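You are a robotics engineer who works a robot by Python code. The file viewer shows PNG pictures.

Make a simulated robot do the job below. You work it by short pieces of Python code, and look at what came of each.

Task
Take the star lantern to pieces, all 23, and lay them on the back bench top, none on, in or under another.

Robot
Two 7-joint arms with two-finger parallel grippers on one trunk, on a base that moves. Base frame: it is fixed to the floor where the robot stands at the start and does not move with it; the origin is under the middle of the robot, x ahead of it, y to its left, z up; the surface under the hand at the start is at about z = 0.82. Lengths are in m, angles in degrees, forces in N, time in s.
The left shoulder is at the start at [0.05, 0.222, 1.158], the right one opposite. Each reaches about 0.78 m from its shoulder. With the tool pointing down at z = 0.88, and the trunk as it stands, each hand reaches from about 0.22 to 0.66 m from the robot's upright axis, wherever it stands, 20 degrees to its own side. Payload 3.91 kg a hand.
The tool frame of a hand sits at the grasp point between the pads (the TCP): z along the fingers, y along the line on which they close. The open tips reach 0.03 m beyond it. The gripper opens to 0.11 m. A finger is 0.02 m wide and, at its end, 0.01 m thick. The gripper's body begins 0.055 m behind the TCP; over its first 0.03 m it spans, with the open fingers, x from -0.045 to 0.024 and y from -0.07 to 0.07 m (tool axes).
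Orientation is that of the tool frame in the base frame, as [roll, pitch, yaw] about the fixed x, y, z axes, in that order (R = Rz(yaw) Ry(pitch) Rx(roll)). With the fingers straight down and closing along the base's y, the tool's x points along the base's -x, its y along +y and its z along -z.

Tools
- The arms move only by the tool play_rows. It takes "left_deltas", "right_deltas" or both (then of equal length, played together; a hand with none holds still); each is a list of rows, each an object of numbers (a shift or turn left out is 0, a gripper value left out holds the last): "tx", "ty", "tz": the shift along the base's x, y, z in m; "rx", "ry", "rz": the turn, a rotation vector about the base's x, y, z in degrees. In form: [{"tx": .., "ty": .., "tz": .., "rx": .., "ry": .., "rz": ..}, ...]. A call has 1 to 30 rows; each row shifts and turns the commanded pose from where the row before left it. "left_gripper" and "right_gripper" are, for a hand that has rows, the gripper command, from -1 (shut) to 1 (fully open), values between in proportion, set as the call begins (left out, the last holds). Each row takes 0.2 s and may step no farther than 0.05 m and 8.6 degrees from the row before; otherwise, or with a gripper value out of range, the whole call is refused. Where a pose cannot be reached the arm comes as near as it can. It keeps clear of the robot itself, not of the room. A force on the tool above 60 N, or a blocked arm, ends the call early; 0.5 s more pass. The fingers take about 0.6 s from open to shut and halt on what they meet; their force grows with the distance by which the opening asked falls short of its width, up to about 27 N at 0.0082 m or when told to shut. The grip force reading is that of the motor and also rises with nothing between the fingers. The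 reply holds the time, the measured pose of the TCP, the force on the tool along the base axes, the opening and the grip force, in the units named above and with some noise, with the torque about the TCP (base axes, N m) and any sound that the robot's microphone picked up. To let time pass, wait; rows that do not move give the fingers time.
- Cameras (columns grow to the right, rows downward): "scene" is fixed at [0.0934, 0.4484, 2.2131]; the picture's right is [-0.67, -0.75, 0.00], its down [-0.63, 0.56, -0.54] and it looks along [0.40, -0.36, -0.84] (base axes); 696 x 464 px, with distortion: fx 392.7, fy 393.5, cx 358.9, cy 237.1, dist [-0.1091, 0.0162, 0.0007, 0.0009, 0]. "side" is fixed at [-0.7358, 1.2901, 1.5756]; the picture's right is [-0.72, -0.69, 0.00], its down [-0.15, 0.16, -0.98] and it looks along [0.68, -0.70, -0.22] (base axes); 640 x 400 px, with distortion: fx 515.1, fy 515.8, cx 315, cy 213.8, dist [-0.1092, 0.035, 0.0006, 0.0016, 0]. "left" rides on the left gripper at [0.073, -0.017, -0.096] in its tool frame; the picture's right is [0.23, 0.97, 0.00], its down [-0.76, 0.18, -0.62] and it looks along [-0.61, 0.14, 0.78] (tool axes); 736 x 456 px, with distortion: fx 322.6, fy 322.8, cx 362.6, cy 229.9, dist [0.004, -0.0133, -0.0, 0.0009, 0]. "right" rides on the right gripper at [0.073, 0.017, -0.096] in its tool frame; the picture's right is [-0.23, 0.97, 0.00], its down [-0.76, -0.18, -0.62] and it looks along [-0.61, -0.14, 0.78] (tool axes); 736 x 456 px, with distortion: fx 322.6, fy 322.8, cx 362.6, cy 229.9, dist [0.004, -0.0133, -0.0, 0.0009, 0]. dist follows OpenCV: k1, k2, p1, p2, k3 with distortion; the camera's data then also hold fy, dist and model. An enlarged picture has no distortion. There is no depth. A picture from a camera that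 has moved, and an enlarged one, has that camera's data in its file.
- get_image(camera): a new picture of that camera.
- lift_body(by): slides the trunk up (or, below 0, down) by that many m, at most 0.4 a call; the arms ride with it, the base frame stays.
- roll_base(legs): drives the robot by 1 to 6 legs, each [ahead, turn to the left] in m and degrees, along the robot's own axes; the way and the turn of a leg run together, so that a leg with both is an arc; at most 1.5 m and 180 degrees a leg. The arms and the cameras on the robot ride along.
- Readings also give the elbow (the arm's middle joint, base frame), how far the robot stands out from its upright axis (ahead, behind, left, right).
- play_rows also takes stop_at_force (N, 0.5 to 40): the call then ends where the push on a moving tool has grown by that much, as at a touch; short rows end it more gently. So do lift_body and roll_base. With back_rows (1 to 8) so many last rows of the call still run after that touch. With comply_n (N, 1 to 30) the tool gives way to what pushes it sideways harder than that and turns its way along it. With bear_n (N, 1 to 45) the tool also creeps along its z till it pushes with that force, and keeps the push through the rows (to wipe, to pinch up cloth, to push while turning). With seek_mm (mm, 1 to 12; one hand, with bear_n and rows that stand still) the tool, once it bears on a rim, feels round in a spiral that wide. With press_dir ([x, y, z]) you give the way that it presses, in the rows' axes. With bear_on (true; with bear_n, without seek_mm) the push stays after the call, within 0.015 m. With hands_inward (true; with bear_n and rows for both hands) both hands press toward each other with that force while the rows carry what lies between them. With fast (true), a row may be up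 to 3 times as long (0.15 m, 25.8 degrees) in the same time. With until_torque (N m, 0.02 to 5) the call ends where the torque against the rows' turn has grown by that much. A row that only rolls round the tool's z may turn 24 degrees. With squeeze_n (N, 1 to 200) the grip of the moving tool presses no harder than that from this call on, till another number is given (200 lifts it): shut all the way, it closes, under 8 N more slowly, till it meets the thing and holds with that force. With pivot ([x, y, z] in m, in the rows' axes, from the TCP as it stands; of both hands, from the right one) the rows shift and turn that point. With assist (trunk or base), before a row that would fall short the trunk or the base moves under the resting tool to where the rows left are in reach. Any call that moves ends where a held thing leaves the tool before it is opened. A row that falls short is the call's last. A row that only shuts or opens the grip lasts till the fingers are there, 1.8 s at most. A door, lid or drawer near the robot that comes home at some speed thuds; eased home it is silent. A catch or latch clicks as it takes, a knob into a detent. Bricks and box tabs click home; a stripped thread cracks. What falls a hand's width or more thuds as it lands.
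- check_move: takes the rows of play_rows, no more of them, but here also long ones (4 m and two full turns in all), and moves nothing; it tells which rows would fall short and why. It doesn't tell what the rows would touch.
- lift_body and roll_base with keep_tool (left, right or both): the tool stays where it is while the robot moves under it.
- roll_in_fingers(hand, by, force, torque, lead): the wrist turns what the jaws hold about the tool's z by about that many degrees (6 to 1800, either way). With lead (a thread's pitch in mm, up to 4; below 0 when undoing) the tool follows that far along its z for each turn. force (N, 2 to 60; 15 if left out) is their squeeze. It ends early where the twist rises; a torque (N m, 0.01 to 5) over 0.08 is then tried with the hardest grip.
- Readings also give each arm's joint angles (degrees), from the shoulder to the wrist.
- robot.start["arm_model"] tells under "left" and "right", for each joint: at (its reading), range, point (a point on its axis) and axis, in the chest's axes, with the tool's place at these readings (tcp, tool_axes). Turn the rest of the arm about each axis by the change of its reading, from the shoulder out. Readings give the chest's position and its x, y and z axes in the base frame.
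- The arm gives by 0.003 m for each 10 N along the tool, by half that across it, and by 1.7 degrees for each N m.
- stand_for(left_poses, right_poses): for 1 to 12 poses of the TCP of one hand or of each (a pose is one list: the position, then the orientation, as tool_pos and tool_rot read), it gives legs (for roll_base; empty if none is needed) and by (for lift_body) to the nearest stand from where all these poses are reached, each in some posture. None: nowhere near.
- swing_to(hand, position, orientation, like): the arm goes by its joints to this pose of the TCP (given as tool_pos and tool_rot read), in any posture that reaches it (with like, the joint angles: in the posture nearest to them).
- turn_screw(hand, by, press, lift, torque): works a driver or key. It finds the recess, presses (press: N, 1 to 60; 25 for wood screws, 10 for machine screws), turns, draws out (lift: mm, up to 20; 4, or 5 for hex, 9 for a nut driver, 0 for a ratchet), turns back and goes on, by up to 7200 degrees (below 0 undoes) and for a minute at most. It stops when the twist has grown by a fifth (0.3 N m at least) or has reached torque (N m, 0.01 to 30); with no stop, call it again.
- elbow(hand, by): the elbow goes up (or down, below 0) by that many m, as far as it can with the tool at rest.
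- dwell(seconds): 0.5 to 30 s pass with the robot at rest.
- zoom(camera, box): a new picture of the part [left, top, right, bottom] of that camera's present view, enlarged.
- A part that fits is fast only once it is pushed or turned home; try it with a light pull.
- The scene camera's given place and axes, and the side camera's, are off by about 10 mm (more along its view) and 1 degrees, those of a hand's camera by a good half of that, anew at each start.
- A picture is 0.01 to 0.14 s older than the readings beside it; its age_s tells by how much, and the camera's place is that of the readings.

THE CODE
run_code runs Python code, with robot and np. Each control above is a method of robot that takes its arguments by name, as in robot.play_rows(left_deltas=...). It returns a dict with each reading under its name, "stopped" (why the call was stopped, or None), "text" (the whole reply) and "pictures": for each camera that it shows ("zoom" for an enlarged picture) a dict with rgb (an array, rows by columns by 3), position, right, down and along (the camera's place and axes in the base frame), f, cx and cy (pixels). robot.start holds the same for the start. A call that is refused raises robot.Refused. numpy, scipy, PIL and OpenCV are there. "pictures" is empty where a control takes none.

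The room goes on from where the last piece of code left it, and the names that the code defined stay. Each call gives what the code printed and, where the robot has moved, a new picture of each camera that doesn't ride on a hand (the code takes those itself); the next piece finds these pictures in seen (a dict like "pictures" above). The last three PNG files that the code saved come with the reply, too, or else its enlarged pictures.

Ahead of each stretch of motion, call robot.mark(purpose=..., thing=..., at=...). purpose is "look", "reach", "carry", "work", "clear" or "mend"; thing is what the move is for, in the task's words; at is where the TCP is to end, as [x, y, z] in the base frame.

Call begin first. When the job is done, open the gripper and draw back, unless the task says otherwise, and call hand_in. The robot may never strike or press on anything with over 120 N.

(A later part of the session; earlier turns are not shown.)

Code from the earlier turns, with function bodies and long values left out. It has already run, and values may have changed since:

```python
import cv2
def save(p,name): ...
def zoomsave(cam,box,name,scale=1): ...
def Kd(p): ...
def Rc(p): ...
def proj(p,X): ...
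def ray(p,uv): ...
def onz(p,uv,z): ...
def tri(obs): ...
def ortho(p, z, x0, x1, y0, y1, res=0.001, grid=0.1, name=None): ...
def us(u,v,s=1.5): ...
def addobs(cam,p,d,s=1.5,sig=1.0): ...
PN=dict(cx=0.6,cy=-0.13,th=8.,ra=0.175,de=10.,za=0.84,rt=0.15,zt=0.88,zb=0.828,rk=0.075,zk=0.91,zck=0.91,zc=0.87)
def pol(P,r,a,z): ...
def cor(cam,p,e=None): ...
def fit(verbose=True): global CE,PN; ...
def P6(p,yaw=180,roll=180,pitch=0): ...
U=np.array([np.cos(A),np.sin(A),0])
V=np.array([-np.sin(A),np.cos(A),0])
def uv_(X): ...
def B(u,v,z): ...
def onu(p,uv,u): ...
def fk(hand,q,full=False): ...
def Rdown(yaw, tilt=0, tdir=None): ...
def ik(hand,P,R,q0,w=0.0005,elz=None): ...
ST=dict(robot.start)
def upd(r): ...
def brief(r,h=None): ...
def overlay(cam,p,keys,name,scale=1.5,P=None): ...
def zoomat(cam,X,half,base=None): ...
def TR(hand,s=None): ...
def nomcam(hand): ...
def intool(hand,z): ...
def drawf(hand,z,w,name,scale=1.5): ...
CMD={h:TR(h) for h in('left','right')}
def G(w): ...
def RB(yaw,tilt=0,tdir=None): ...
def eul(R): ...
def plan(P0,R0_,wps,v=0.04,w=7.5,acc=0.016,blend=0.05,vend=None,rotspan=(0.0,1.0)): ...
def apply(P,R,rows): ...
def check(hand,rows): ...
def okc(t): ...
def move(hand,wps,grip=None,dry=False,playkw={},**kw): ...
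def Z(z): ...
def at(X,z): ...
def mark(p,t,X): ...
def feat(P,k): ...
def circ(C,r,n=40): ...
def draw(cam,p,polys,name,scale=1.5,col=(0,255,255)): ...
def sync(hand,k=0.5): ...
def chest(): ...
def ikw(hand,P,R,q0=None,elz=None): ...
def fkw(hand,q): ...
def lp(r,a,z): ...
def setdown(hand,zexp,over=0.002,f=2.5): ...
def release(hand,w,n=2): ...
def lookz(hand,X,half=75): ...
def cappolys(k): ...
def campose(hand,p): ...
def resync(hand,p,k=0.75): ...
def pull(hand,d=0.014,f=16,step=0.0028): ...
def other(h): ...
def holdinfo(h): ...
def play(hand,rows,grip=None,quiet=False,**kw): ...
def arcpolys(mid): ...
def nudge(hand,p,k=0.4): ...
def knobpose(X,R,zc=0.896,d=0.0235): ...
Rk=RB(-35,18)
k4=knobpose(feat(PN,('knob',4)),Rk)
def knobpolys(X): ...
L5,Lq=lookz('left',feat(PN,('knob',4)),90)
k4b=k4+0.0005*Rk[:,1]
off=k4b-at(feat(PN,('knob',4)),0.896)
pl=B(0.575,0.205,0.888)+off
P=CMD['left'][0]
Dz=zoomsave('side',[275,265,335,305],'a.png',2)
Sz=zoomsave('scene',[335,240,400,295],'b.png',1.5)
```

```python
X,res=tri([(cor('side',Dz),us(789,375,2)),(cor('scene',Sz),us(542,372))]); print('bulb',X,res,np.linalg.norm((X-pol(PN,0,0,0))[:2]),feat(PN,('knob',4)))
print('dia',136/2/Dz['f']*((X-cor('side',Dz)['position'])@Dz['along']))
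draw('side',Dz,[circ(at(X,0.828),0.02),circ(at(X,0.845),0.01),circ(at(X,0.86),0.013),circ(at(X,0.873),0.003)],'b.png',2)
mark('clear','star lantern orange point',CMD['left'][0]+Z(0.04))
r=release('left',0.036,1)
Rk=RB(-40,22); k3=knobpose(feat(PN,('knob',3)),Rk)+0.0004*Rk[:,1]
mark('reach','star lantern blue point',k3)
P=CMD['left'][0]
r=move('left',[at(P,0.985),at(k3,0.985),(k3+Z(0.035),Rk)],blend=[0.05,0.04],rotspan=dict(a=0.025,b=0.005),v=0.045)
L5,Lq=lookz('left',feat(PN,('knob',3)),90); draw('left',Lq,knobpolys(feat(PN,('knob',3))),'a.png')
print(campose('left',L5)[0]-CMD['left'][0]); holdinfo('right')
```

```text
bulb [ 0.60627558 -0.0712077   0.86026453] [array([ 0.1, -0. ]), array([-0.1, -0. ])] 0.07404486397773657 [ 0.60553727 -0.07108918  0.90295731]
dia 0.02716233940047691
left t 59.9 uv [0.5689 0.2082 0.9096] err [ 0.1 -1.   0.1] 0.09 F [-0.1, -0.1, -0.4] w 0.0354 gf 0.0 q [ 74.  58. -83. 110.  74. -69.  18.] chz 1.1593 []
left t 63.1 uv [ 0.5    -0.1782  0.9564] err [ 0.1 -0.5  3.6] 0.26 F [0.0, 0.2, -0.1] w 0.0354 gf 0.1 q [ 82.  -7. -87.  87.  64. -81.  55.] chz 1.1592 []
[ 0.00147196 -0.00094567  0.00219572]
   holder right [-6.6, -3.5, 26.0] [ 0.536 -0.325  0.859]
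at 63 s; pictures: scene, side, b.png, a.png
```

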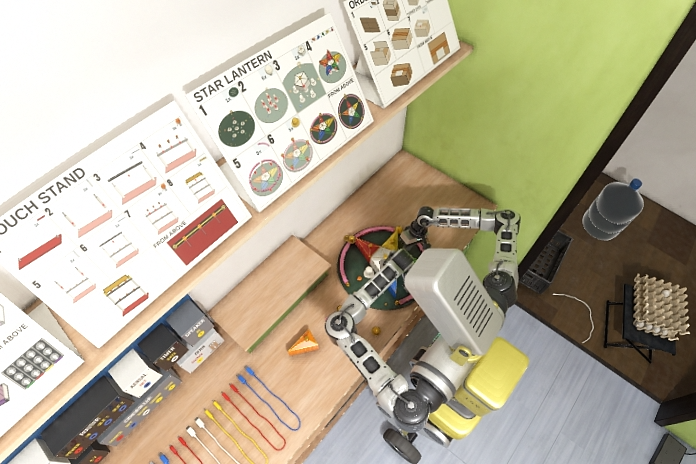

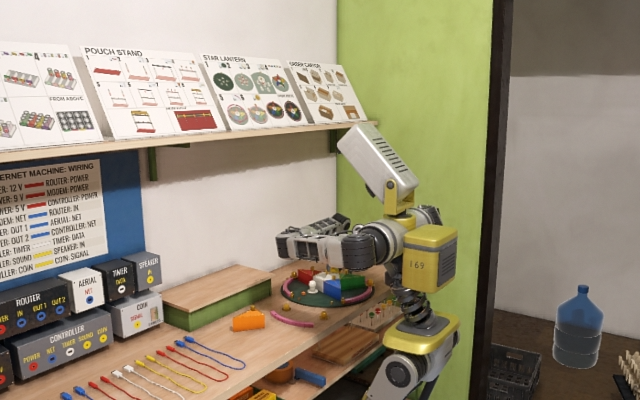

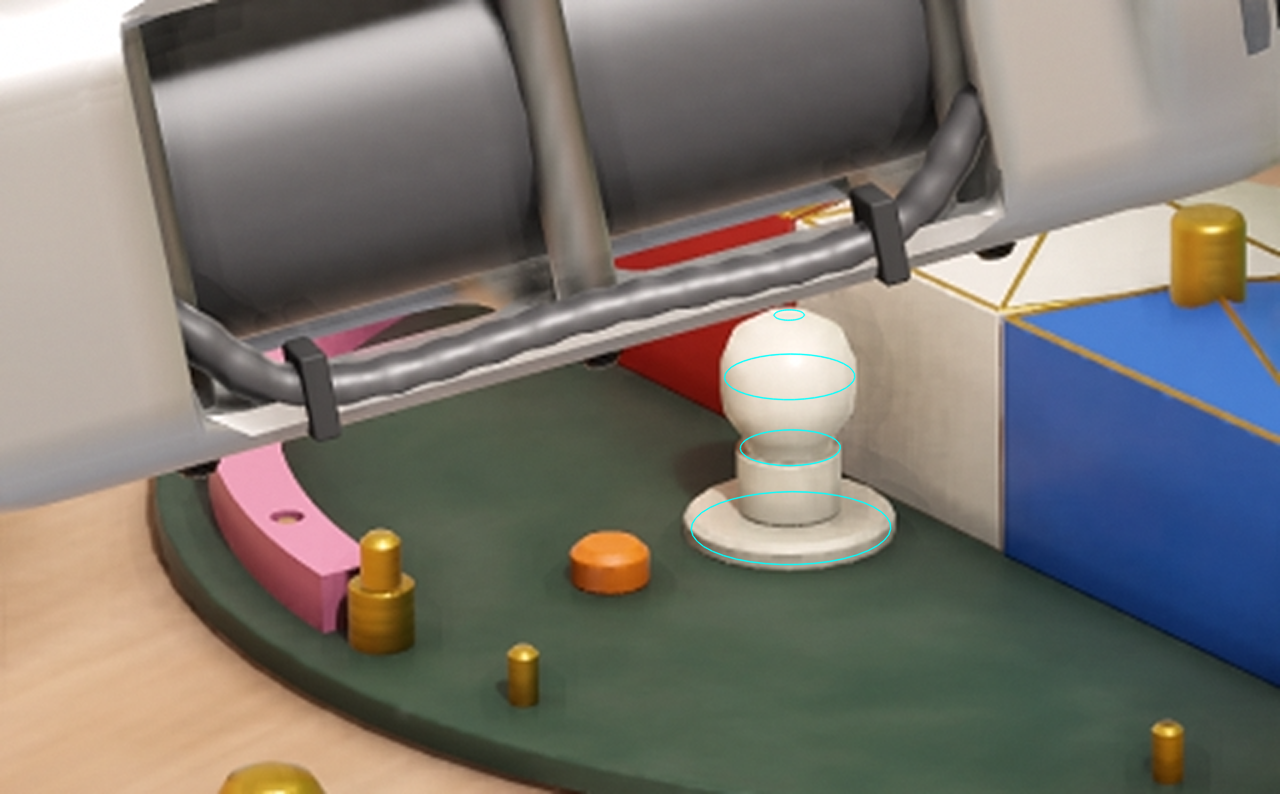

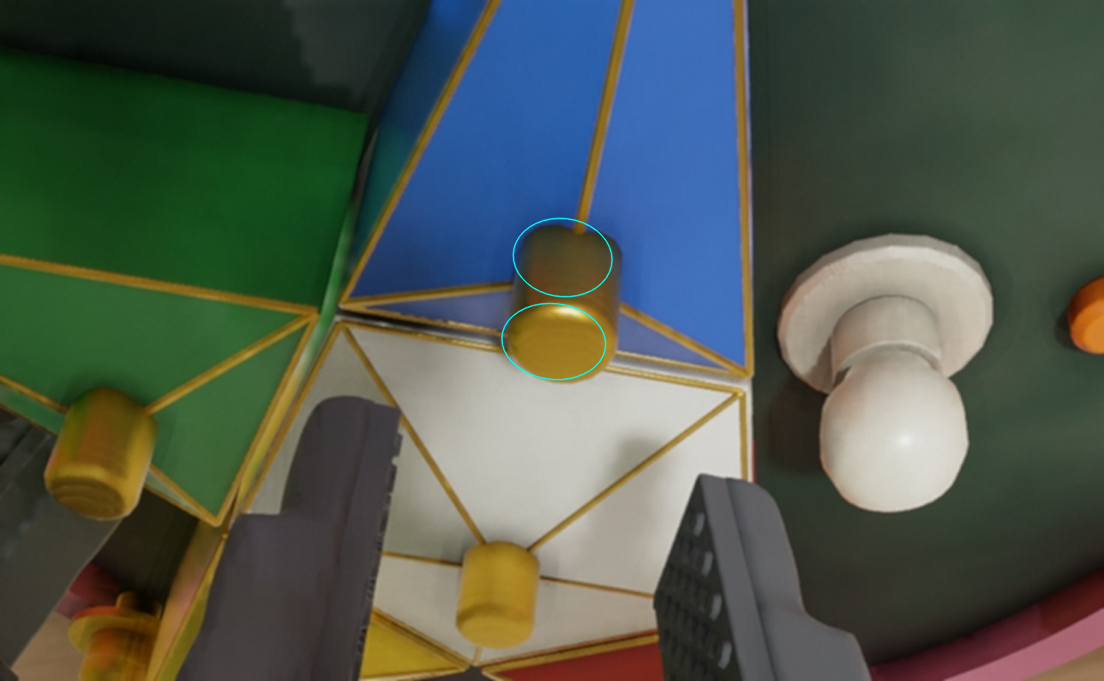

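```python
def nudge(hand,p,k=0.35):
    P,R=campose(hand,p); d=P-CMD[hand][0]; d[2]*=0.3; CMD[hand]=(CMD[hand][0]+k*d,CMD[hand][1])
nudge('left',L5)
k3=k3+0.0003*Rk[:,1]
r=move('left',[(k3,Rk)],v=0.02,acc=0.01)
r=play('left',[{}],grip=-1,squeeze_n=25); h1=r.get('heard')
mark('work','star lantern blue point',k3+Z(0.06))
r=pull('left',d=0.0112,f=17); holdinfo('right')
assert not r['stopped'] and abs(r['left_force'][2])<2.5 and 0.012<r['left_grip_width']<0.016
off=k3-at(feat(PN,('knob',3)),0.896)
pl=B(0.46,0.205,0.888)+off
mark('carry','star lantern blue point',pl)
P=CMD['left'][0]
r=move('left',[at(P,k3[2]+0.088),at(pl,k3[2]+0.07),(pl+Z(0.009),Rk)],blend=[0.027,0.05],v=0.04,acc=0.011)
r=setdown('left',pl[2]-0.001)
Dz=zoomsave('side',[220,265,375,350],'a.png',2)
```

```text
left t 64.1 uv [ 0.5007 -0.1788  0.9198] err [ 0.7 -1.2  2. ] 0.14 F [-0.4, 0.8, -0.2] w 0.0354 gf 0.1 q [ 79.  -7. -91.  86.  61. -77.  56.] chz 1.1568 []
left t 64.7 uv [ 0.5006 -0.1784  0.9201] err [ 0.3 -0.5  1.8] 0.08 F [-0.1, -0.2, -0.1] w 0.0133 gf 27.4 q [ 79.  -7. -91.  86.  61. -77.  56.] chz 1.1568 []
left t 65.9 uv [ 0.4992 -0.1767  0.9307] err [-1.3  1.1  0.8] 0.39 F [-0.6, 0.3, -0.8] w 0.0133 gf 27.6 q [ 80.  -6. -90.  87.  62. -78.  56.] chz 1.1568 ['heard: pop']
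   holder right [-5.6, -3.3, 27.6] [ 0.536 -0.325  0.859]
left t 70.3 uv [0.4536 0.2134 0.9178] err [-0.4  2.2 -1. ] 0.39 F [-0.7, -0.3, -0.4] w 0.0138 gf 26.9 q [ 67.  77. -82. 136.  67. -63.  23.] chz 1.1626 []
left t 71.7 uv [0.4513 0.212  0.9106] err [-2.4 -0.1  0.1] 0.32 F [-0.1, 0.3, 0.9] w 0.0138 gf 27.0 q [ 66.  77. -83. 136.  66. -62.  24.] chz 1.1626 ['stopped in row 4 (left hand): the force on the tool changed by as much as was asked; the commanded pose now li']
at 72 s; pictures: scene, side, a.png
```

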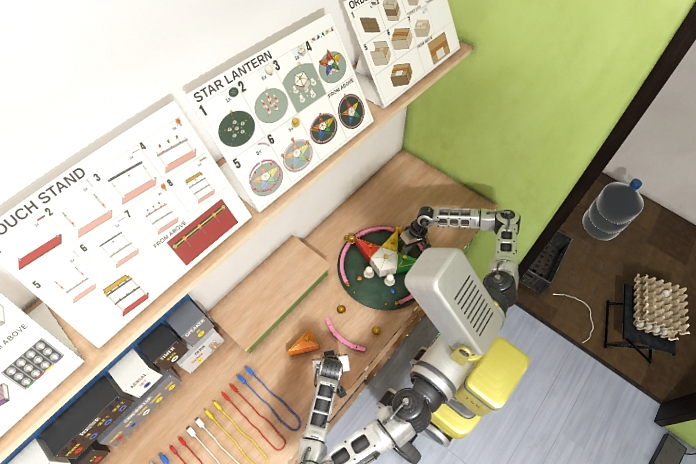

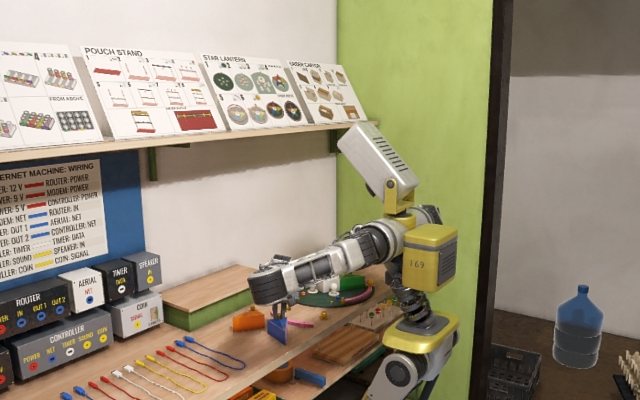

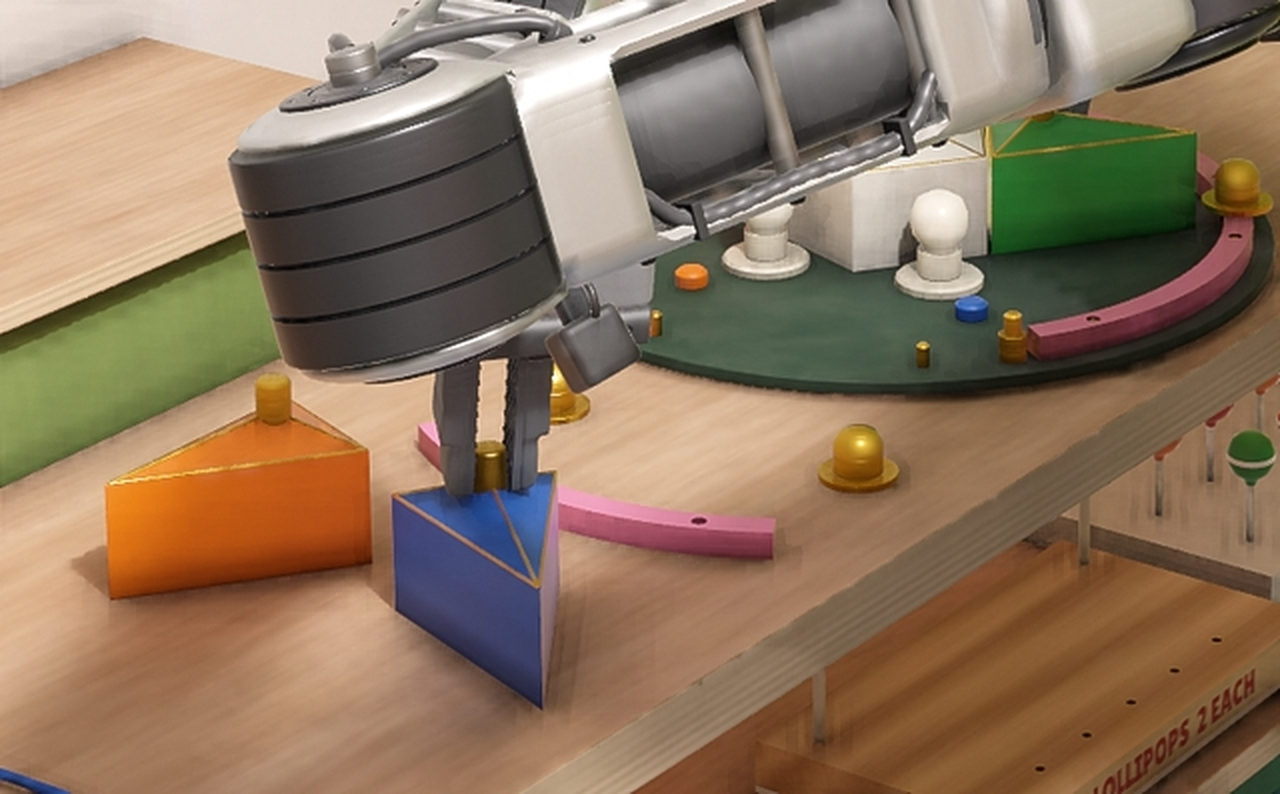

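```python
def bulb(k): return pol(PN,0,0,0.860) if k==5 else at(feat(PN,('knob',k)),0.860)
def bulbpose(X,R,d=0.023): return X-R[:,2]*d
Rb=RB(-90,40); b4=bulbpose(bulb(4),Rb)+0.0005*Rb[:,1]
P=CMD['left'][0]
hov=b4+Z(0.036)-Rb[:,2]*0.012
rows=move('left',[at(P,0.975),at(hov,0.975)+0.03*V,(hov,Rb)],blend=[0.045,0.05],rotspan=dict(a=0.03,b=0.005),v=0.045,dry=True)
Rp=RB(-90,-30); plb=bulbpose(B(0.505,0.07,0.834),Rp)
save_=CMD['left']
for PP,RR in((b4,Rb),(plb,Rp)):
    q,e,el=ikw('left',PP,RR,elz=1.09); print(np.round(q),e,uv_(el))
```

```text
13 rows; every row is in reach
[ 76.   6. -97.  67. 105. -43. -40.] 1.8356840675302492e-06 [0.446 0.222 1.09 ]
[  77.    9. -101.   87.   73. -106.   -8.] 7.156422497303375e-07 [0.445 0.237 1.091]
at 72 s; pictures: scene, side
```

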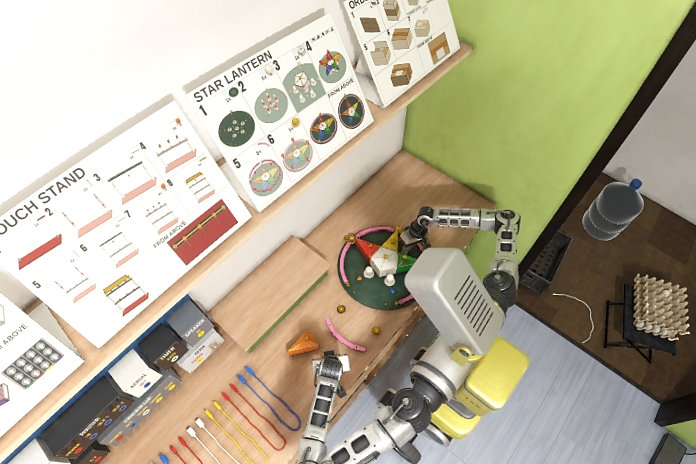

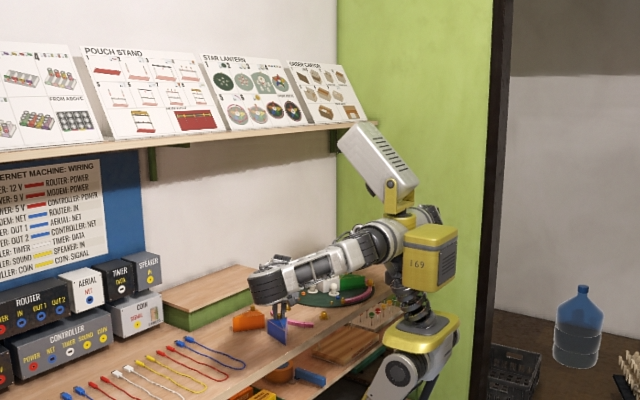

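```python
from scipy.spatial import cKDTree
from matplotlib.path import Path as MPath
```

```text
Traceback (most recent call last):
  File "code36", line 3, in <module>
    from matplotlib.path import Path as MPath
ModuleNotFoundError: No module named 'matplotlib'
at 72 s; pictures: none, as the robot has not moved
```

```python
from scipy.spatial import cKDTree
def boxpts(x0,x1,y0,y1,z0,z1,s=0.005):
    g=[np.linspace(a,b,max(2,int(np.ceil((b-a)/s))+1)) for a,b in((x0,x1),(y0,y1),(z0,z1))]
    X,Y,Zz=np.meshgrid(*g,indexing='ij'); m=np.ones(X.shape,bool); m[1:-1,1:-1,1:-1]=False
    return np.c_[X[m],Y[m],Zz[m]]
def sph(c,r,n=250):
    i=np.arange(n)+.5; ph=np.arccos(1-2*i/n); t=np.pi*(1+5**.5)*i
    return np.array(c)+r*np.c_[np.cos(t)*np.sin(ph),np.sin(t)*np.sin(ph),np.cos(ph)]
def handpts(hand,w):
    f=[]
    for s in(1,-1):
        f+=[boxpts(-.0105,.0105,w/2,w/2+.01,.008,.03,.003)*[1,s,1],boxpts(-.012,.012,w/2,w/2+.018,-.055,.008)*[1,s,1]]
    sy=-1 if hand=='left' else 1
    b=[boxpts(-.026,.025,-.062,.062,-.14,-.055,.007),boxpts(-.047,0,-.04,.04,-.14,-.075,.007),sph([.08,sy*.019,-.105],.032),boxpts(.02,.07,-.012+sy*.01,.012+sy*.01,-.15,-.11,.007),sph([0,0,-.19],.06,400)]
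    return np.vstack(f),np.vstack(b)
def prism(poly,z0,z1,s=0.003):
    poly=np.array(poly)[:,:2]; out=[]; c=poly.mean(0)
    for a,b in zip(poly,np.roll(poly,-1,0)):
        L=np.linalg.norm(b-a); e=a+np.linspace(0,1,int(L/s)+2)[:,None]*(b-a)
        for z in np.linspace(z0,z1,int((z1-z0)/s)+2): out.append(np.c_[e,np.full(len(e),z)])
        for t in np.linspace(0,1,int(np.linalg.norm(a-c)/(2*s))+2): out.append(np.c_[c+(e-c)*t,np.full(len(e),z1)][::2])
    return np.vstack(out)
def cyl(c,r,z0,z1): return prism(circ(at(c,0),r,17)[:-1],z0,z1)
def dirv(a): return np.cos(np.radians(a))*U+np.sin(np.radians(a))*V
def pointpts(K,a,z0):
    K=at(K,0); d=dirv(a); n=dirv(a+90)
    return np.vstack([prism([K+d*.0775,K-d*.0265+n*.034,K-d*.0265-n*.034],z0,z0+.052),cyl(K,.0075,z0+.05,z0+.0753)])
def centrepts(K,a,z0): return np.vstack([prism([at(K,0)+.0575*dirv(a+36+72*i) for i in range(5)],z0,z0+.052),cyl(K,.0075,z0+.05,z0+.0753)])
def arcpts(M,a,z0):
    C=at(M,0)-dirv(a)*.172
    return np.array([C+dirv(a+t)*rr+Z(z) for t in np.linspace(-33,33,66) for rr in(.165,.172,.179) for z in(z0,z0+.006,z0+.012)])
def cappts(K,z0): return np.vstack([cyl(K,.0175,z0,z0+.003),cyl(K,.011,z0,z0+.023)])
def bulbpts(X): return sph(X,.0137,200)
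NM=['red','yellow','green','blue','orange','centre']
OB={'riser':prism([B(.684,-.024,0),B(.696,.38,0),B(.9,.38,0),B(.9,-.06,0)],.82,.912,.005),'wall':boxpts(.3,.9,-.815,-.814,.82,1.3,.01)@np.array([U,V,[0,0,1]]),
    'backwall':boxpts(.894,.895,-.82,0,.82,1.3,.01)@np.array([U,V,[0,0,1]]),'centre':centrepts(pol(PN,0,0,0),0,.828)}
for k in range(5):
    OB['point%d'%k]=pointpts(feat(PN,('knob',k)),-72*k,.828); OB['cap%d'%k]=cappts(feat(PN,('cap',k)),.84); OB['post%d'%k]=cyl(feat(PN,('cap',k)),.006,.828,.852)
    OB['arc%d'%k]=arcpts(lp(.172,-72*k-36,0),-72*k-36,.828)
for k in range(6): OB['bulb%d'%k]=bulbpts(bulb(k)); OB['socket%d'%k]=cyl(bulb(k),.0105,.828,.845)
OB['cap4']=cappts(B(.575,.025,0),.82); OB['cap3']=cappts(B(.42,.006,0),.82); OB['arc3']=arcpts(B(.5,.114,0),90,.82)
OB['point4']=pointpts(B(.575,.205,0),72,.82); OB['point3']=pointpts(B(.459,.205,0),144,.82)
_TC={}
def tree(n):
    if n not in _TC or _TC[n][0] is not OB[n]: _TC[n]=(OB[n],cKDTree(OB[n]))
    return _TC[n][1]
def clear(hand,poses,w,skip=(),held=None,oth=None,show=4):
    f,b=handpts(hand,w); parts={'fing':f,'body':b}
    if held is not None: parts['held']=held
    oh=other(hand); Po,Ro=oth or TR(oh); ot=cKDTree(np.vstack(handpts(oh,ST[oh+'_grip_width'] if oth is None else 0))@Ro.T+Po)
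    best={}
    for i,(P,R) in enumerate(poses):
        for pn,pp in parts.items():
            W=pp@R.T+P
            for n in list(OB)+['other','bench']:
                if n in skip: continue
                if n=='bench':
                    rr=np.linalg.norm(W[:,:2]-[PN['cx'],PN['cy']],axis=1); d=(W[:,2]-np.where(rr<.19,.828,.82)).min()
                else: d=(ot if n=='other' else tree(n)).query(W,distance_upper_bound=0.06)[0].min()
                if d<best.get((pn,n),(0.06,))[0]: best[(pn,n)]=(d,i)
    s=sorted(best.items(),key=lambda x:x[1][0])[:show]
    print('  clearance:',[(k[0],k[1],round(v[0]*1000),v[1]) for k,v in s]); return s[0][1][0] if s else 0.06
def poses(P,R,rows,sub=2):
    out=[(P,R)]
    for rw in rows:
        for j in range(sub): out.append(apply(*out[-1],[{k:v/sub for k,v in rw.items()}]))
    return out
clear('left',poses(*CMD['left'],rows),0.041,show=8)
clear('left',[(b4+t*(hov-b4),Rb) for t in np.linspace(0,1,8)],0.041,show=8)
clear('left',[(plb,Rp)],0.041,show=8)
```

```text
clearance: [('fing', 'point3', 7, 0), ('fing', 'bulb4', 27, 26), ('fing', 'centre', 29, 26), ('fing', 'point0', 41, 26), ('fing', 'socket4', 50, 26), ('fing', 'point4', 57, 0), ('fing', 'bench', 59, 0), ('fing', 'bulb3', 59, 26)]
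  clearance: [('fing', 'centre', 6, 0), ('fing', 'bulb4', 6, 0), ('fing', 'socket4', 10, 0), ('fing', 'bench', 20, 0), ('fing', 'point0', 24, 0), ('body', 'cap4', 38, 0), ('fing', 'bulb3', 41, 0), ('fing', 'bulb5', 44, 0)]
  clearance: [('fing', 'bench', 3, 0), ('fing', 'arc3', 20, 0), ('fing', 'cap4', 28, 0), ('body', 'cap4', 46, 0), ('body', 'cap3', 47, 0), ('fing', 'cap3', 50, 0)]
at 72 s; pictures: none, as the robot has not moved
```

```python
def go(hand,wps,w=None,grip=None,skip=(),held=None,minc=0.004,dry=False,**kw):
    rows=plan(*CMD[hand],wps,**kw); assert len(rows)<=30,len(rows)
    c=clear(hand,poses(*CMD[hand],rows),ST[hand+'_grip_width'] if w is None else w,skip=skip,held=held)
    t=check(hand,rows)
    if dry or not okc(t): print(len(rows),'rows;',t)
    if dry: return rows
    assert okc(t) and c>=minc
    return play(hand,rows,grip)
mark('clear','star lantern blue point',CMD['left'][0]+Z(0.04))
r=release('left',0.042,1)
mark('reach','star lantern bulb',b4)
P=CMD['left'][0]
r=go('left',[at(P,0.975),at(hov,0.975)+0.03*V,(hov,Rb)],blend=[0.045,0.05],rotspan=dict(a=0.03,b=0.005),v=0.045)
def bulbpolys(X,p,cam):
    c=cor(cam,p); v=X-c['position']; v/=np.linalg.norm(v); a=np.cross(v,[0,0,1]); a/=np.linalg.norm(a); b=np.cross(v,a); t=np.linspace(0,2*np.pi,40)[:,None]
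    return [X+0.0136*(a*np.cos(t)+b*np.sin(t)),circ(at(X,0.831),0.021)]
L5,Lq=lookz('left',bulb(4),90); draw('left',Lq,bulbpolys(bulb(4),Lq,'left'),'a.png')
print(campose('left',L5)[0]-CMD['left'][0]); holdinfo('right')
```

```text
left t 72.5 uv [0.4508 0.212  0.9109] err [-2.2 -0.2  0.3] 0.22 F [0.1, 1.1, -0.3] w 0.0416 gf 0.0 q [ 66.  77. -83. 136.  66. -62.  24.] chz 1.1626 []
  clearance: [('fing', 'point3', 7, 0), ('fing', 'bulb4', 27, 26), ('fing', 'centre', 29, 26), ('fing', 'point0', 41, 26)]
left t 76.0 uv [ 0.5916 -0.1362  0.9225] err [ 2.2 -1.6 -0.3] 0.31 F [0.2, -0.5, 0.1] w 0.0416 gf 0.1 q [ 70.   8. -77.  72.  89. -58. -34.] chz 1.1608 []
[ 0.00253144 -0.00238825  0.00072971]
   holder right [-6.6, -3.3, 28.0] [ 0.536 -0.325  0.859]
at 76 s; pictures: scene, side, a.png
```

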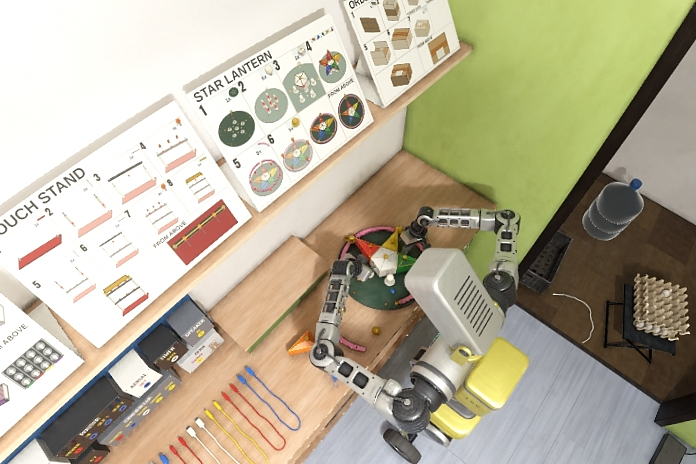

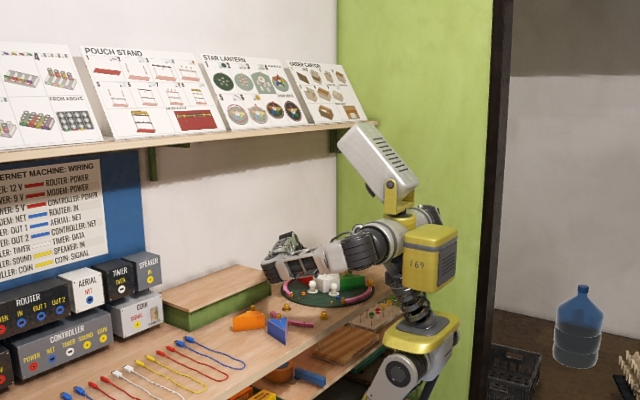

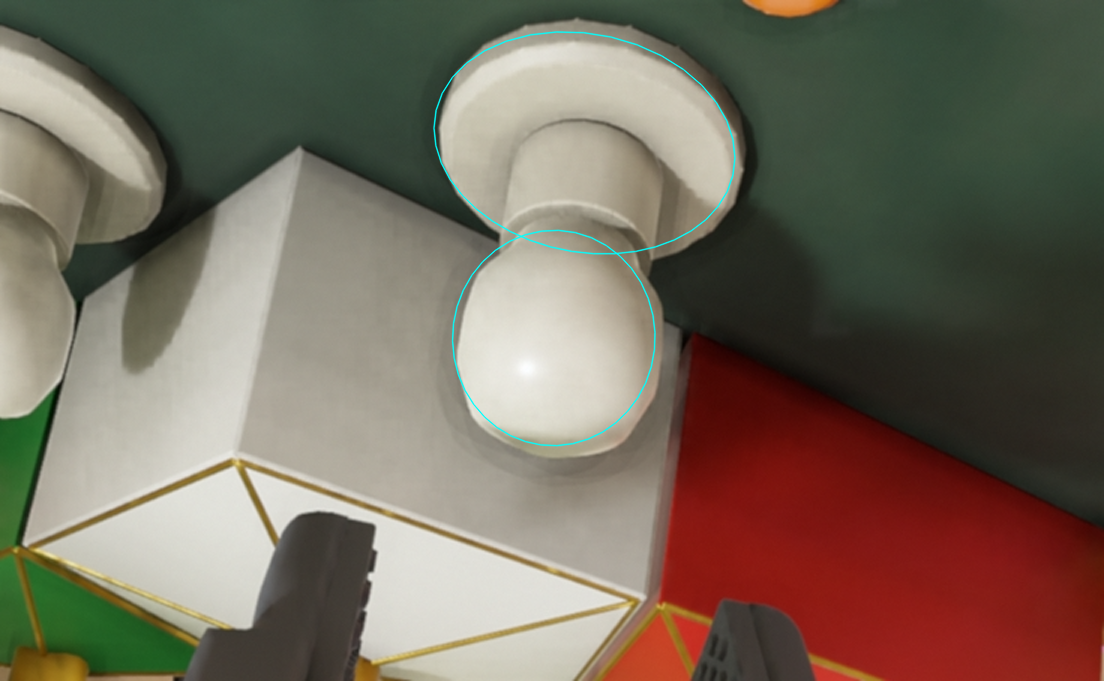

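```python
def nudge(hand,p,k=0.85,kz=0.4):
    P,R=campose(hand,p); Pm,_=TR(hand); d=0.6*P+0.4*Pm-CMD[hand][0]; d*=np.array([k,k,kz]); CMD[hand]=(CMD[hand][0]+d,CMD[hand][1]); print('  nudge',np.round(d*1000,1))
nudge('left',L5)
b4=bulbpose(bulb(4)+Z(0.0005),Rb)+0.0006*Rb[:,1]
r=go('left',[(b4,Rb)],v=0.02,acc=0.01)
r=play('left',[{}],grip=-1,squeeze_n=18)
mark('work','star lantern bulb',b4+Z(0.02))
r=pull('left',d=0.014,f=13); holdinfo('right')
Dz=zoomsave('side',[285,265,345,305],'a.png',2)
Lq=zoomsave('left',[260,90,480,260],'b.png',1.5)
```

```text
nudge [ 1.8 -1.6  0.1]
  clearance: [('fing', 'bulb4', 6, 7), ('fing', 'centre', 6, 10), ('fing', 'socket4', 11, 10), ('fing', 'bench', 20, 10)]
left t 77.4 uv [ 0.5869 -0.1403  0.8787] err [-3.1  1.2  0.6] 0.31 F [0.6, -0.3, -0.6] w 0.0416 gf 0.1 q [ 65.   6. -79.  69.  86. -54. -37.] chz 1.1608 []
left t 78.6 uv [ 0.5896 -0.1401  0.879 ] err [0.4 1.5 0.7] 0.33 F [4.2, -0.2, 1.0] w 0.0248 gf 14.8 q [ 65.   6. -78.  68.  86. -54. -37.] chz 1.1608 []
left t 80.0 uv [ 0.5871 -0.1395  0.879 ] err [-2.2  1.8 -0.1] 0.25 F [0.4, -1.2, -2.8] w 0.0246 gf 14.0 q [ 66.   6. -79.  69.  87. -54. -36.] chz 1.1609 ['stopped in row 5 (left hand): the force on the tool changed by as much as was asked; the commanded pose now li']
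   holder right [-7.6, -4.1, 27.9] [ 0.536 -0.325  0.859]
at 80 s; pictures: scene, side, a.png, b.png
```

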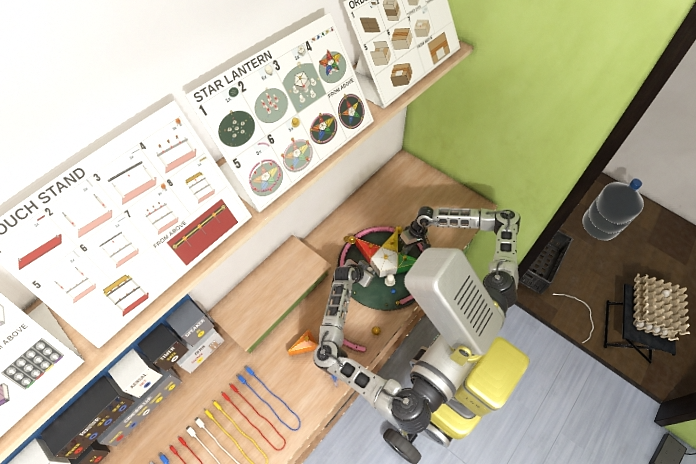

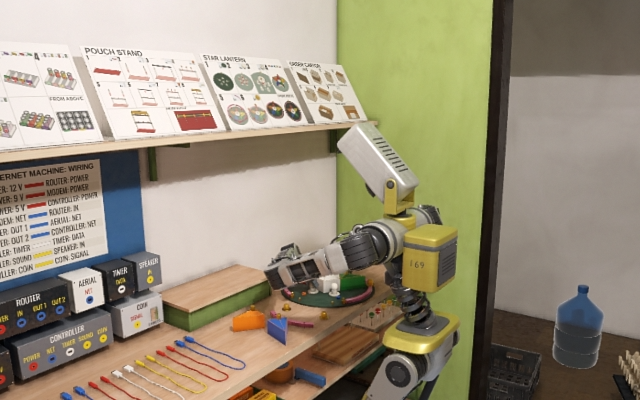

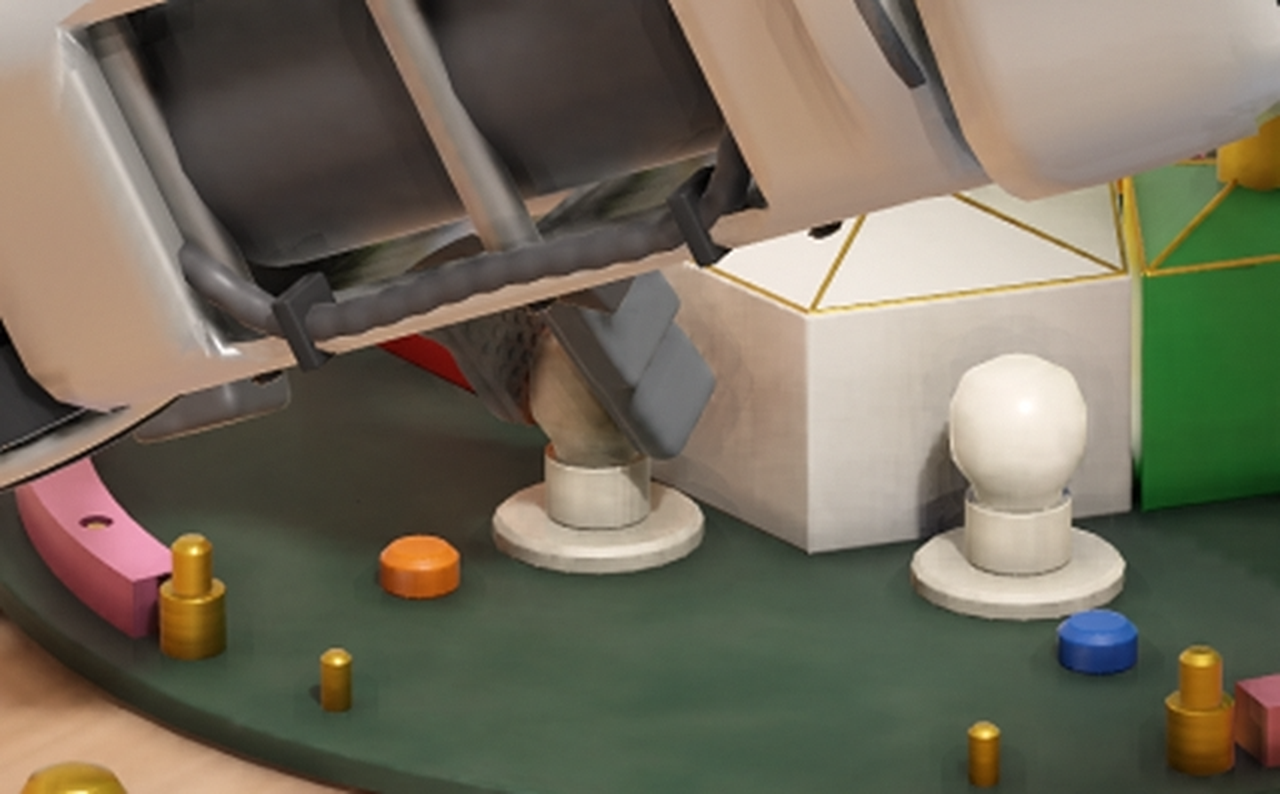

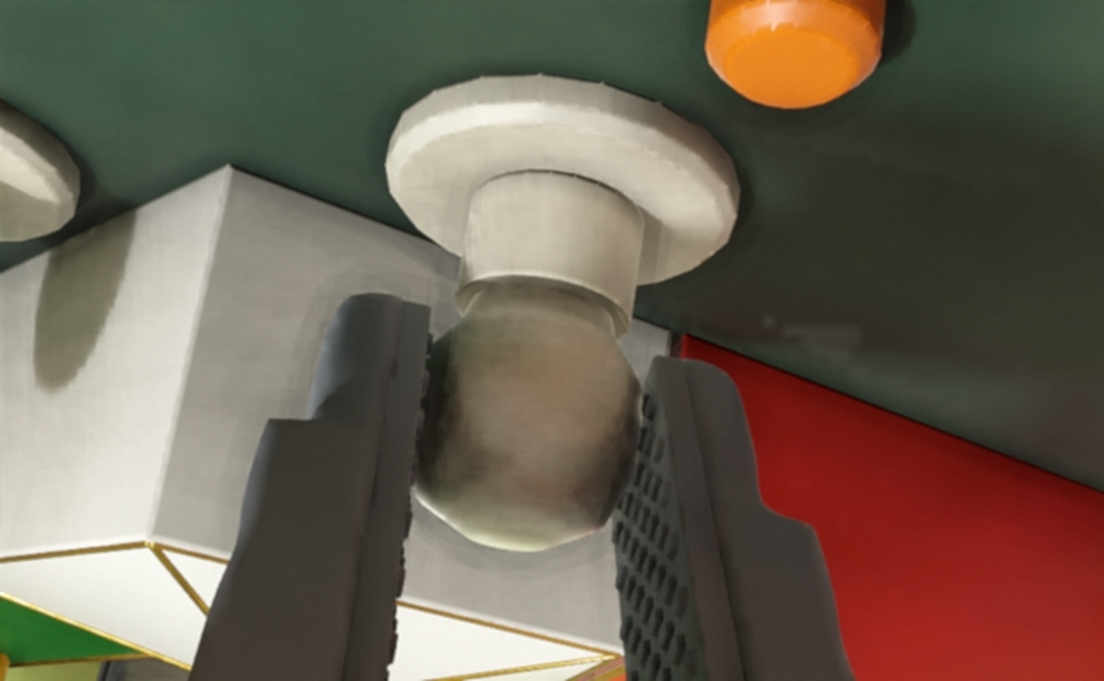

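```python
z=robot.zoom(camera='scene',box=[262,62,292,86])['pictures']['zoom']; save(cv2.resize(z['rgb'],None,fx=1.5,fy=1.5,interpolation=cv2.INTER_CUBIC),'a.png'); print(z['f'])
z=robot.zoom(camera='scene',box=[256,90,288,118])['pictures']['zoom']; save(cv2.resize(z['rgb'],None,fx=1.5,fy=1.5,interpolation=cv2.INTER_CUBIC),'b.png')
z=robot.zoom(camera='side',box=[232,57,264,92])['pictures']['zoom']; save(cv2.resize(z['rgb'],None,fx=1.5,fy=1.5,interpolation=cv2.INTER_CUBIC),'c.png')
print(r['text'])
```

```text
5245.1
clock: 80.0
left_tool_pos: [0.601, -0.0543, 0.879]
left_tool_rot: [-180.0, 40.1, 98.4]
left_force: [0.4, -1.2, -2.8]
left_moment: [0.08, 0.1, 0.03]
left_grip_width: 0.0246
left_gripper_force: 14.0
left_joint angles: [65.7, 6.5, -79.3, 68.6, 87.4, -54.1, -36.5]
left_elbow: [0.3945, 0.2831, 1.0381]
right_tool_pos: [0.5769, -0.2449, 0.8587]
right_tool_rot: [159.7, 0.1, 170.5]
right_force: [-7.6, -4.1, 27.9]
right_still pressing with: 28
right_moment: [-0.11, 0.22, 0.25]
right_grip_width: 0.0
right_gripper_force: 21.1
right_joint angles: [61.1, 69.5, -77.5, 98.3, -86.5, 63.0, -139.2]
right_elbow: [0.3336, -0.4662, 1.104]
left joints allow a turn about the tool's z of: [130.0, -210.0]
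trunk travel left (down, up): [-0.402, 0.08]
robot x, y, heading: [0.1064, 0.0054, 7.7]
stands out: [0.537, 0.293, 0.303, 0.556]
chest position: [0.1044, 0.008, 1.1609]
chest axes: [[0.9914, 0.1311, 0.0025], [-0.1311, 0.9914, -0.001], [-0.0026, 0.0007, 1.0]]
stops so far: 1
stopped in row 5 (left hand): the force on the tool changed by as much as was asked; the commanded pose now lies on the row's line, as far along as the tool got
at 80 s; pictures: a.png, b.png, c.png
```

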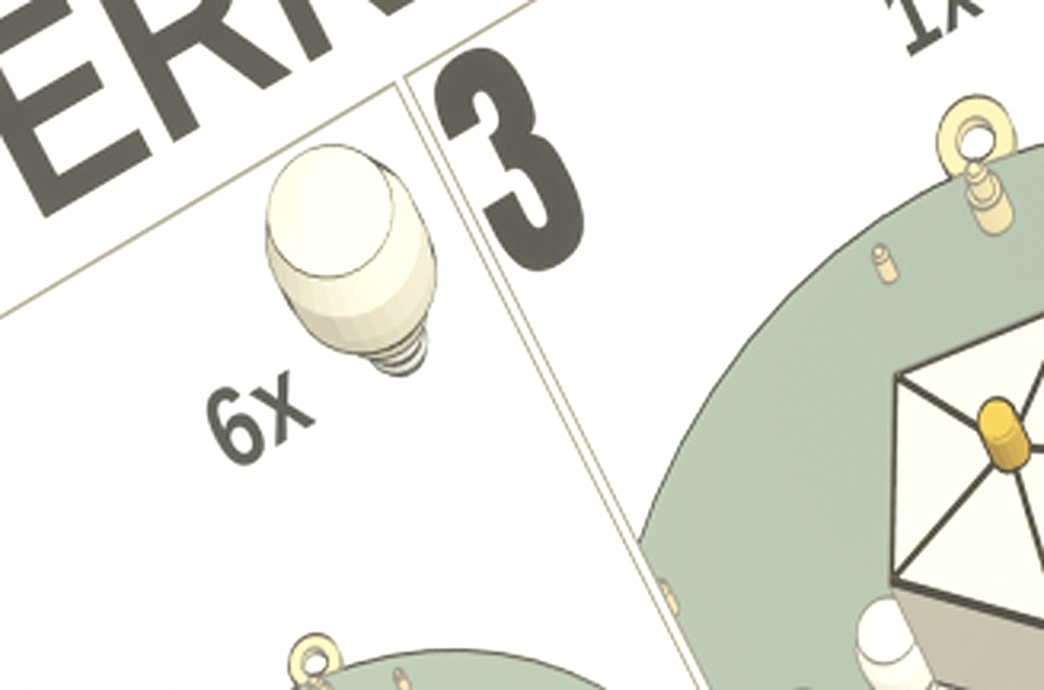

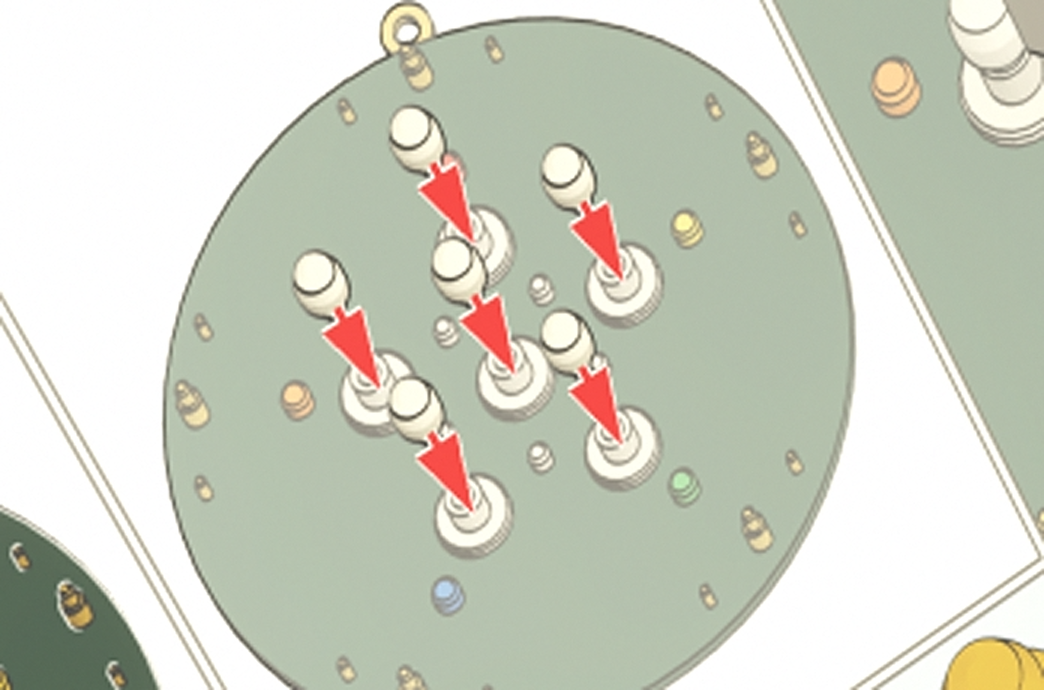

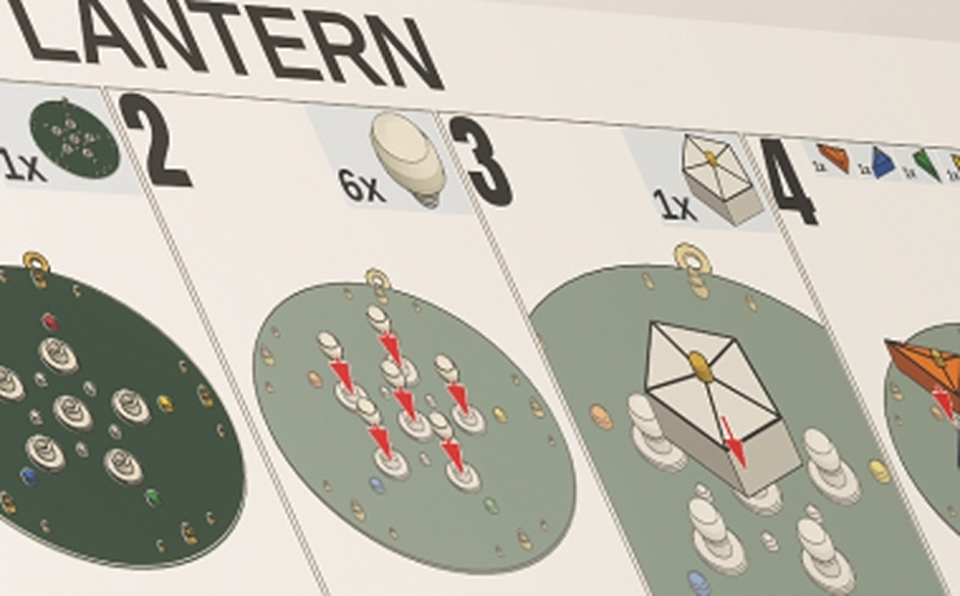

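```python
LAY={'cap2':('cap',.395,-.385,0),'cap1':('cap',.457,-.432,0),'cap0':('cap',.79,-.30,0),
 'point2':('point',.425,-.655,-105),'point1':('point',.51,-.655,-85),'point0':('point',.598,-.638,-60),'centre':('centre',.44,-.535,0),
 'arc0':('arc',.625,-.46,-78),'arc1':('arc',.62,-.505,-78),'arc4':('arc',.615,-.55,-78),'arc2':('arc',.50,.33,90)}
def laypts(n):
    t,u,v,a=LAY[n]; K=B(u,v,0)
    return {'cap':lambda:cappts(K,.82),'point':lambda:pointpts(K,a,.82),'centre':lambda:centrepts(K,a,.82),'arc':lambda:arcpts(K,a,.82)}[t]()
def showlay(name='a.png'):
    im=np.full((600,1300,3),235,np.uint8)
    def px(W): return np.c_[(0.45-W@V)*1000,(0.92-W@U)*1000].astype(int)
    S={n:laypts(n) for n in LAY}; S.update({n:OB[n] for n in('cap4','cap3','arc3','point4','point3','riser')}); S['base']=np.vstack([circ(pol(PN,0,0,.82),.19,400),circ(lp(.2,0,.82),.014)])
    for n,W in S.items():
        p=px(W); m=(p[:,0]>=0)&(p[:,0]<1300)&(p[:,1]>=0)&(p[:,1]<600); im[p[m,1],p[m,0]]=0; cv2.putText(im,n,tuple(int(x) for x in p.mean(0)),0,.45,(200,0,0),1)
    cv2.line(im,(0,572),(1300,572),(0,0,255),1); cv2.line(im,(1264,0),(1264,600),(0,150,0),1)
    cv2.circle(im,(680,763),570,(0,150,255),1); cv2.circle(im,(237,763),570,(0,150,255),1); save(im,name)
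    T={n:cKDTree(W[:,:2]) for n,W in S.items()}; ns=list(S); out=[]
    for i,a in enumerate(ns):
        for b in ns[i+1:]:
            d=T[b].query(S[a][::3,:2])[0].min()
            if d<0.03: out.append((a,b,round(d*1000)))
    print(out)
showlay()
for k in(3,4):
    for elz in(1.08,1.12):
        q,e,el=ikw('left',bulb(k)+Z(0.023),RB(-45),elz=elz); print(k,np.round(q),round(e,4))
RhL=RB(-80,28); tipL=lp(0.088,108,0.828); PhL=tipL-RhL[:,2]*0.03
clear('left',[(PhL+Z(0.003),RhL)],0,show=6)
oth=(PhL+Z(0.002),RhL)
for nm,(PP,RR) in dict(capG=(at(feat(PN,('cap',2)),.8755),RB(10)),capR=(knobpose(feat(PN,('cap',0)),RB(-5,18),.853),RB(-5,18)),pG=(knobpose(feat(PN,('knob',2)),RB(-30)),RB(-30)),pR=(knobpose(feat(PN,('knob',0)),RB(5,18)),RB(5,18)),c=(knobpose(pol(PN,0,0,0),RB(-10)),RB(-10))).items():
    q,e,el=ikw('right',PP,RR,elz=1.11); print(nm,np.round(q),round(e,4)); clear('right',[(PP,RR)],0.04,oth=oth,show=5)
```

```text
[('cap2', 'base', 26), ('cap1', 'base', 25), ('cap0', 'base', 28), ('point2', 'point1', 11), ('point1', 'point0', 15), ('centre', 'arc4', 29), ('arc0', 'arc1', 18), ('arc1', 'arc4', 18), ('arc2', 'point4', 20)]
3 [ 72. -20. -85.  55.  70. -90.  31.] 0.0
3 [ 82. -20. -99.  55.  87. -81.  32.] 0.0
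4 [ 78. -23. -89.  33.  79. -84.  12.] 0.0022
4 [ 79. -23. -90.  33.  81. -83.  12.] 0.0022
  clearance: [('fing', 'bench', -2, 0), ('fing', 'centre', 21, 0), ('fing', 'bulb4', 23, 0), ('fing', 'bulb3', 26, 0), ('fing', 'socket3', 28, 0), ('fing', 'socket4', 28, 0)]
capG [  46.   78.  -63.  125. -106.   82. -145.] 0.0
  clearance: [('fing', 'cap2', 4, 0), ('fing', 'arc1', 6, 0), ('fing', 'arc2', 6, 0), ('fing', 'point2', 12, 0), ('fing', 'post2', 14, 0)]
capR [  79.   27.  -92.   58. -106.   65. -140.] 0.0
  clearance: [('fing', 'cap0', 4, 0), ('fing', 'arc0', 4, 0), ('fing', 'arc4', 4, 0), ('fing', 'post0', 14, 0), ('fing', 'bench', 16, 0)]
pG [  71.   60.  -77.  112. -100.   90. -100.] 0.0
  clearance: [('fing', 'point2', 10, 0), ('fing', 'centre', 10, 0), ('fing', 'bulb2', 22, 0), ('fing', 'point1', 35, 0), ('fing', 'bulb5', 38, 0)]
pR [  76.   46.  -82.   94. -112.   75. -136.] 0.0
  clearance: [('fing', 'point0', 7, 0), ('fing', 'centre', 18, 0), ('fing', 'bulb0', 21, 0), ('fing', 'point1', 23, 0), ('fing', 'socket0', 43, 0)]
c [  76.   46.  -81.   97. -100.   90. -121.] 0.0
  clearance: [('fing', 'centre', 10, 0), ('fing', 'point1', 19, 0), ('fing', 'point2', 21, 0), ('fing', 'bulb5', 22, 0), ('fing', 'point0', 33, 0)]
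at 80 s; pictures: a.png
```

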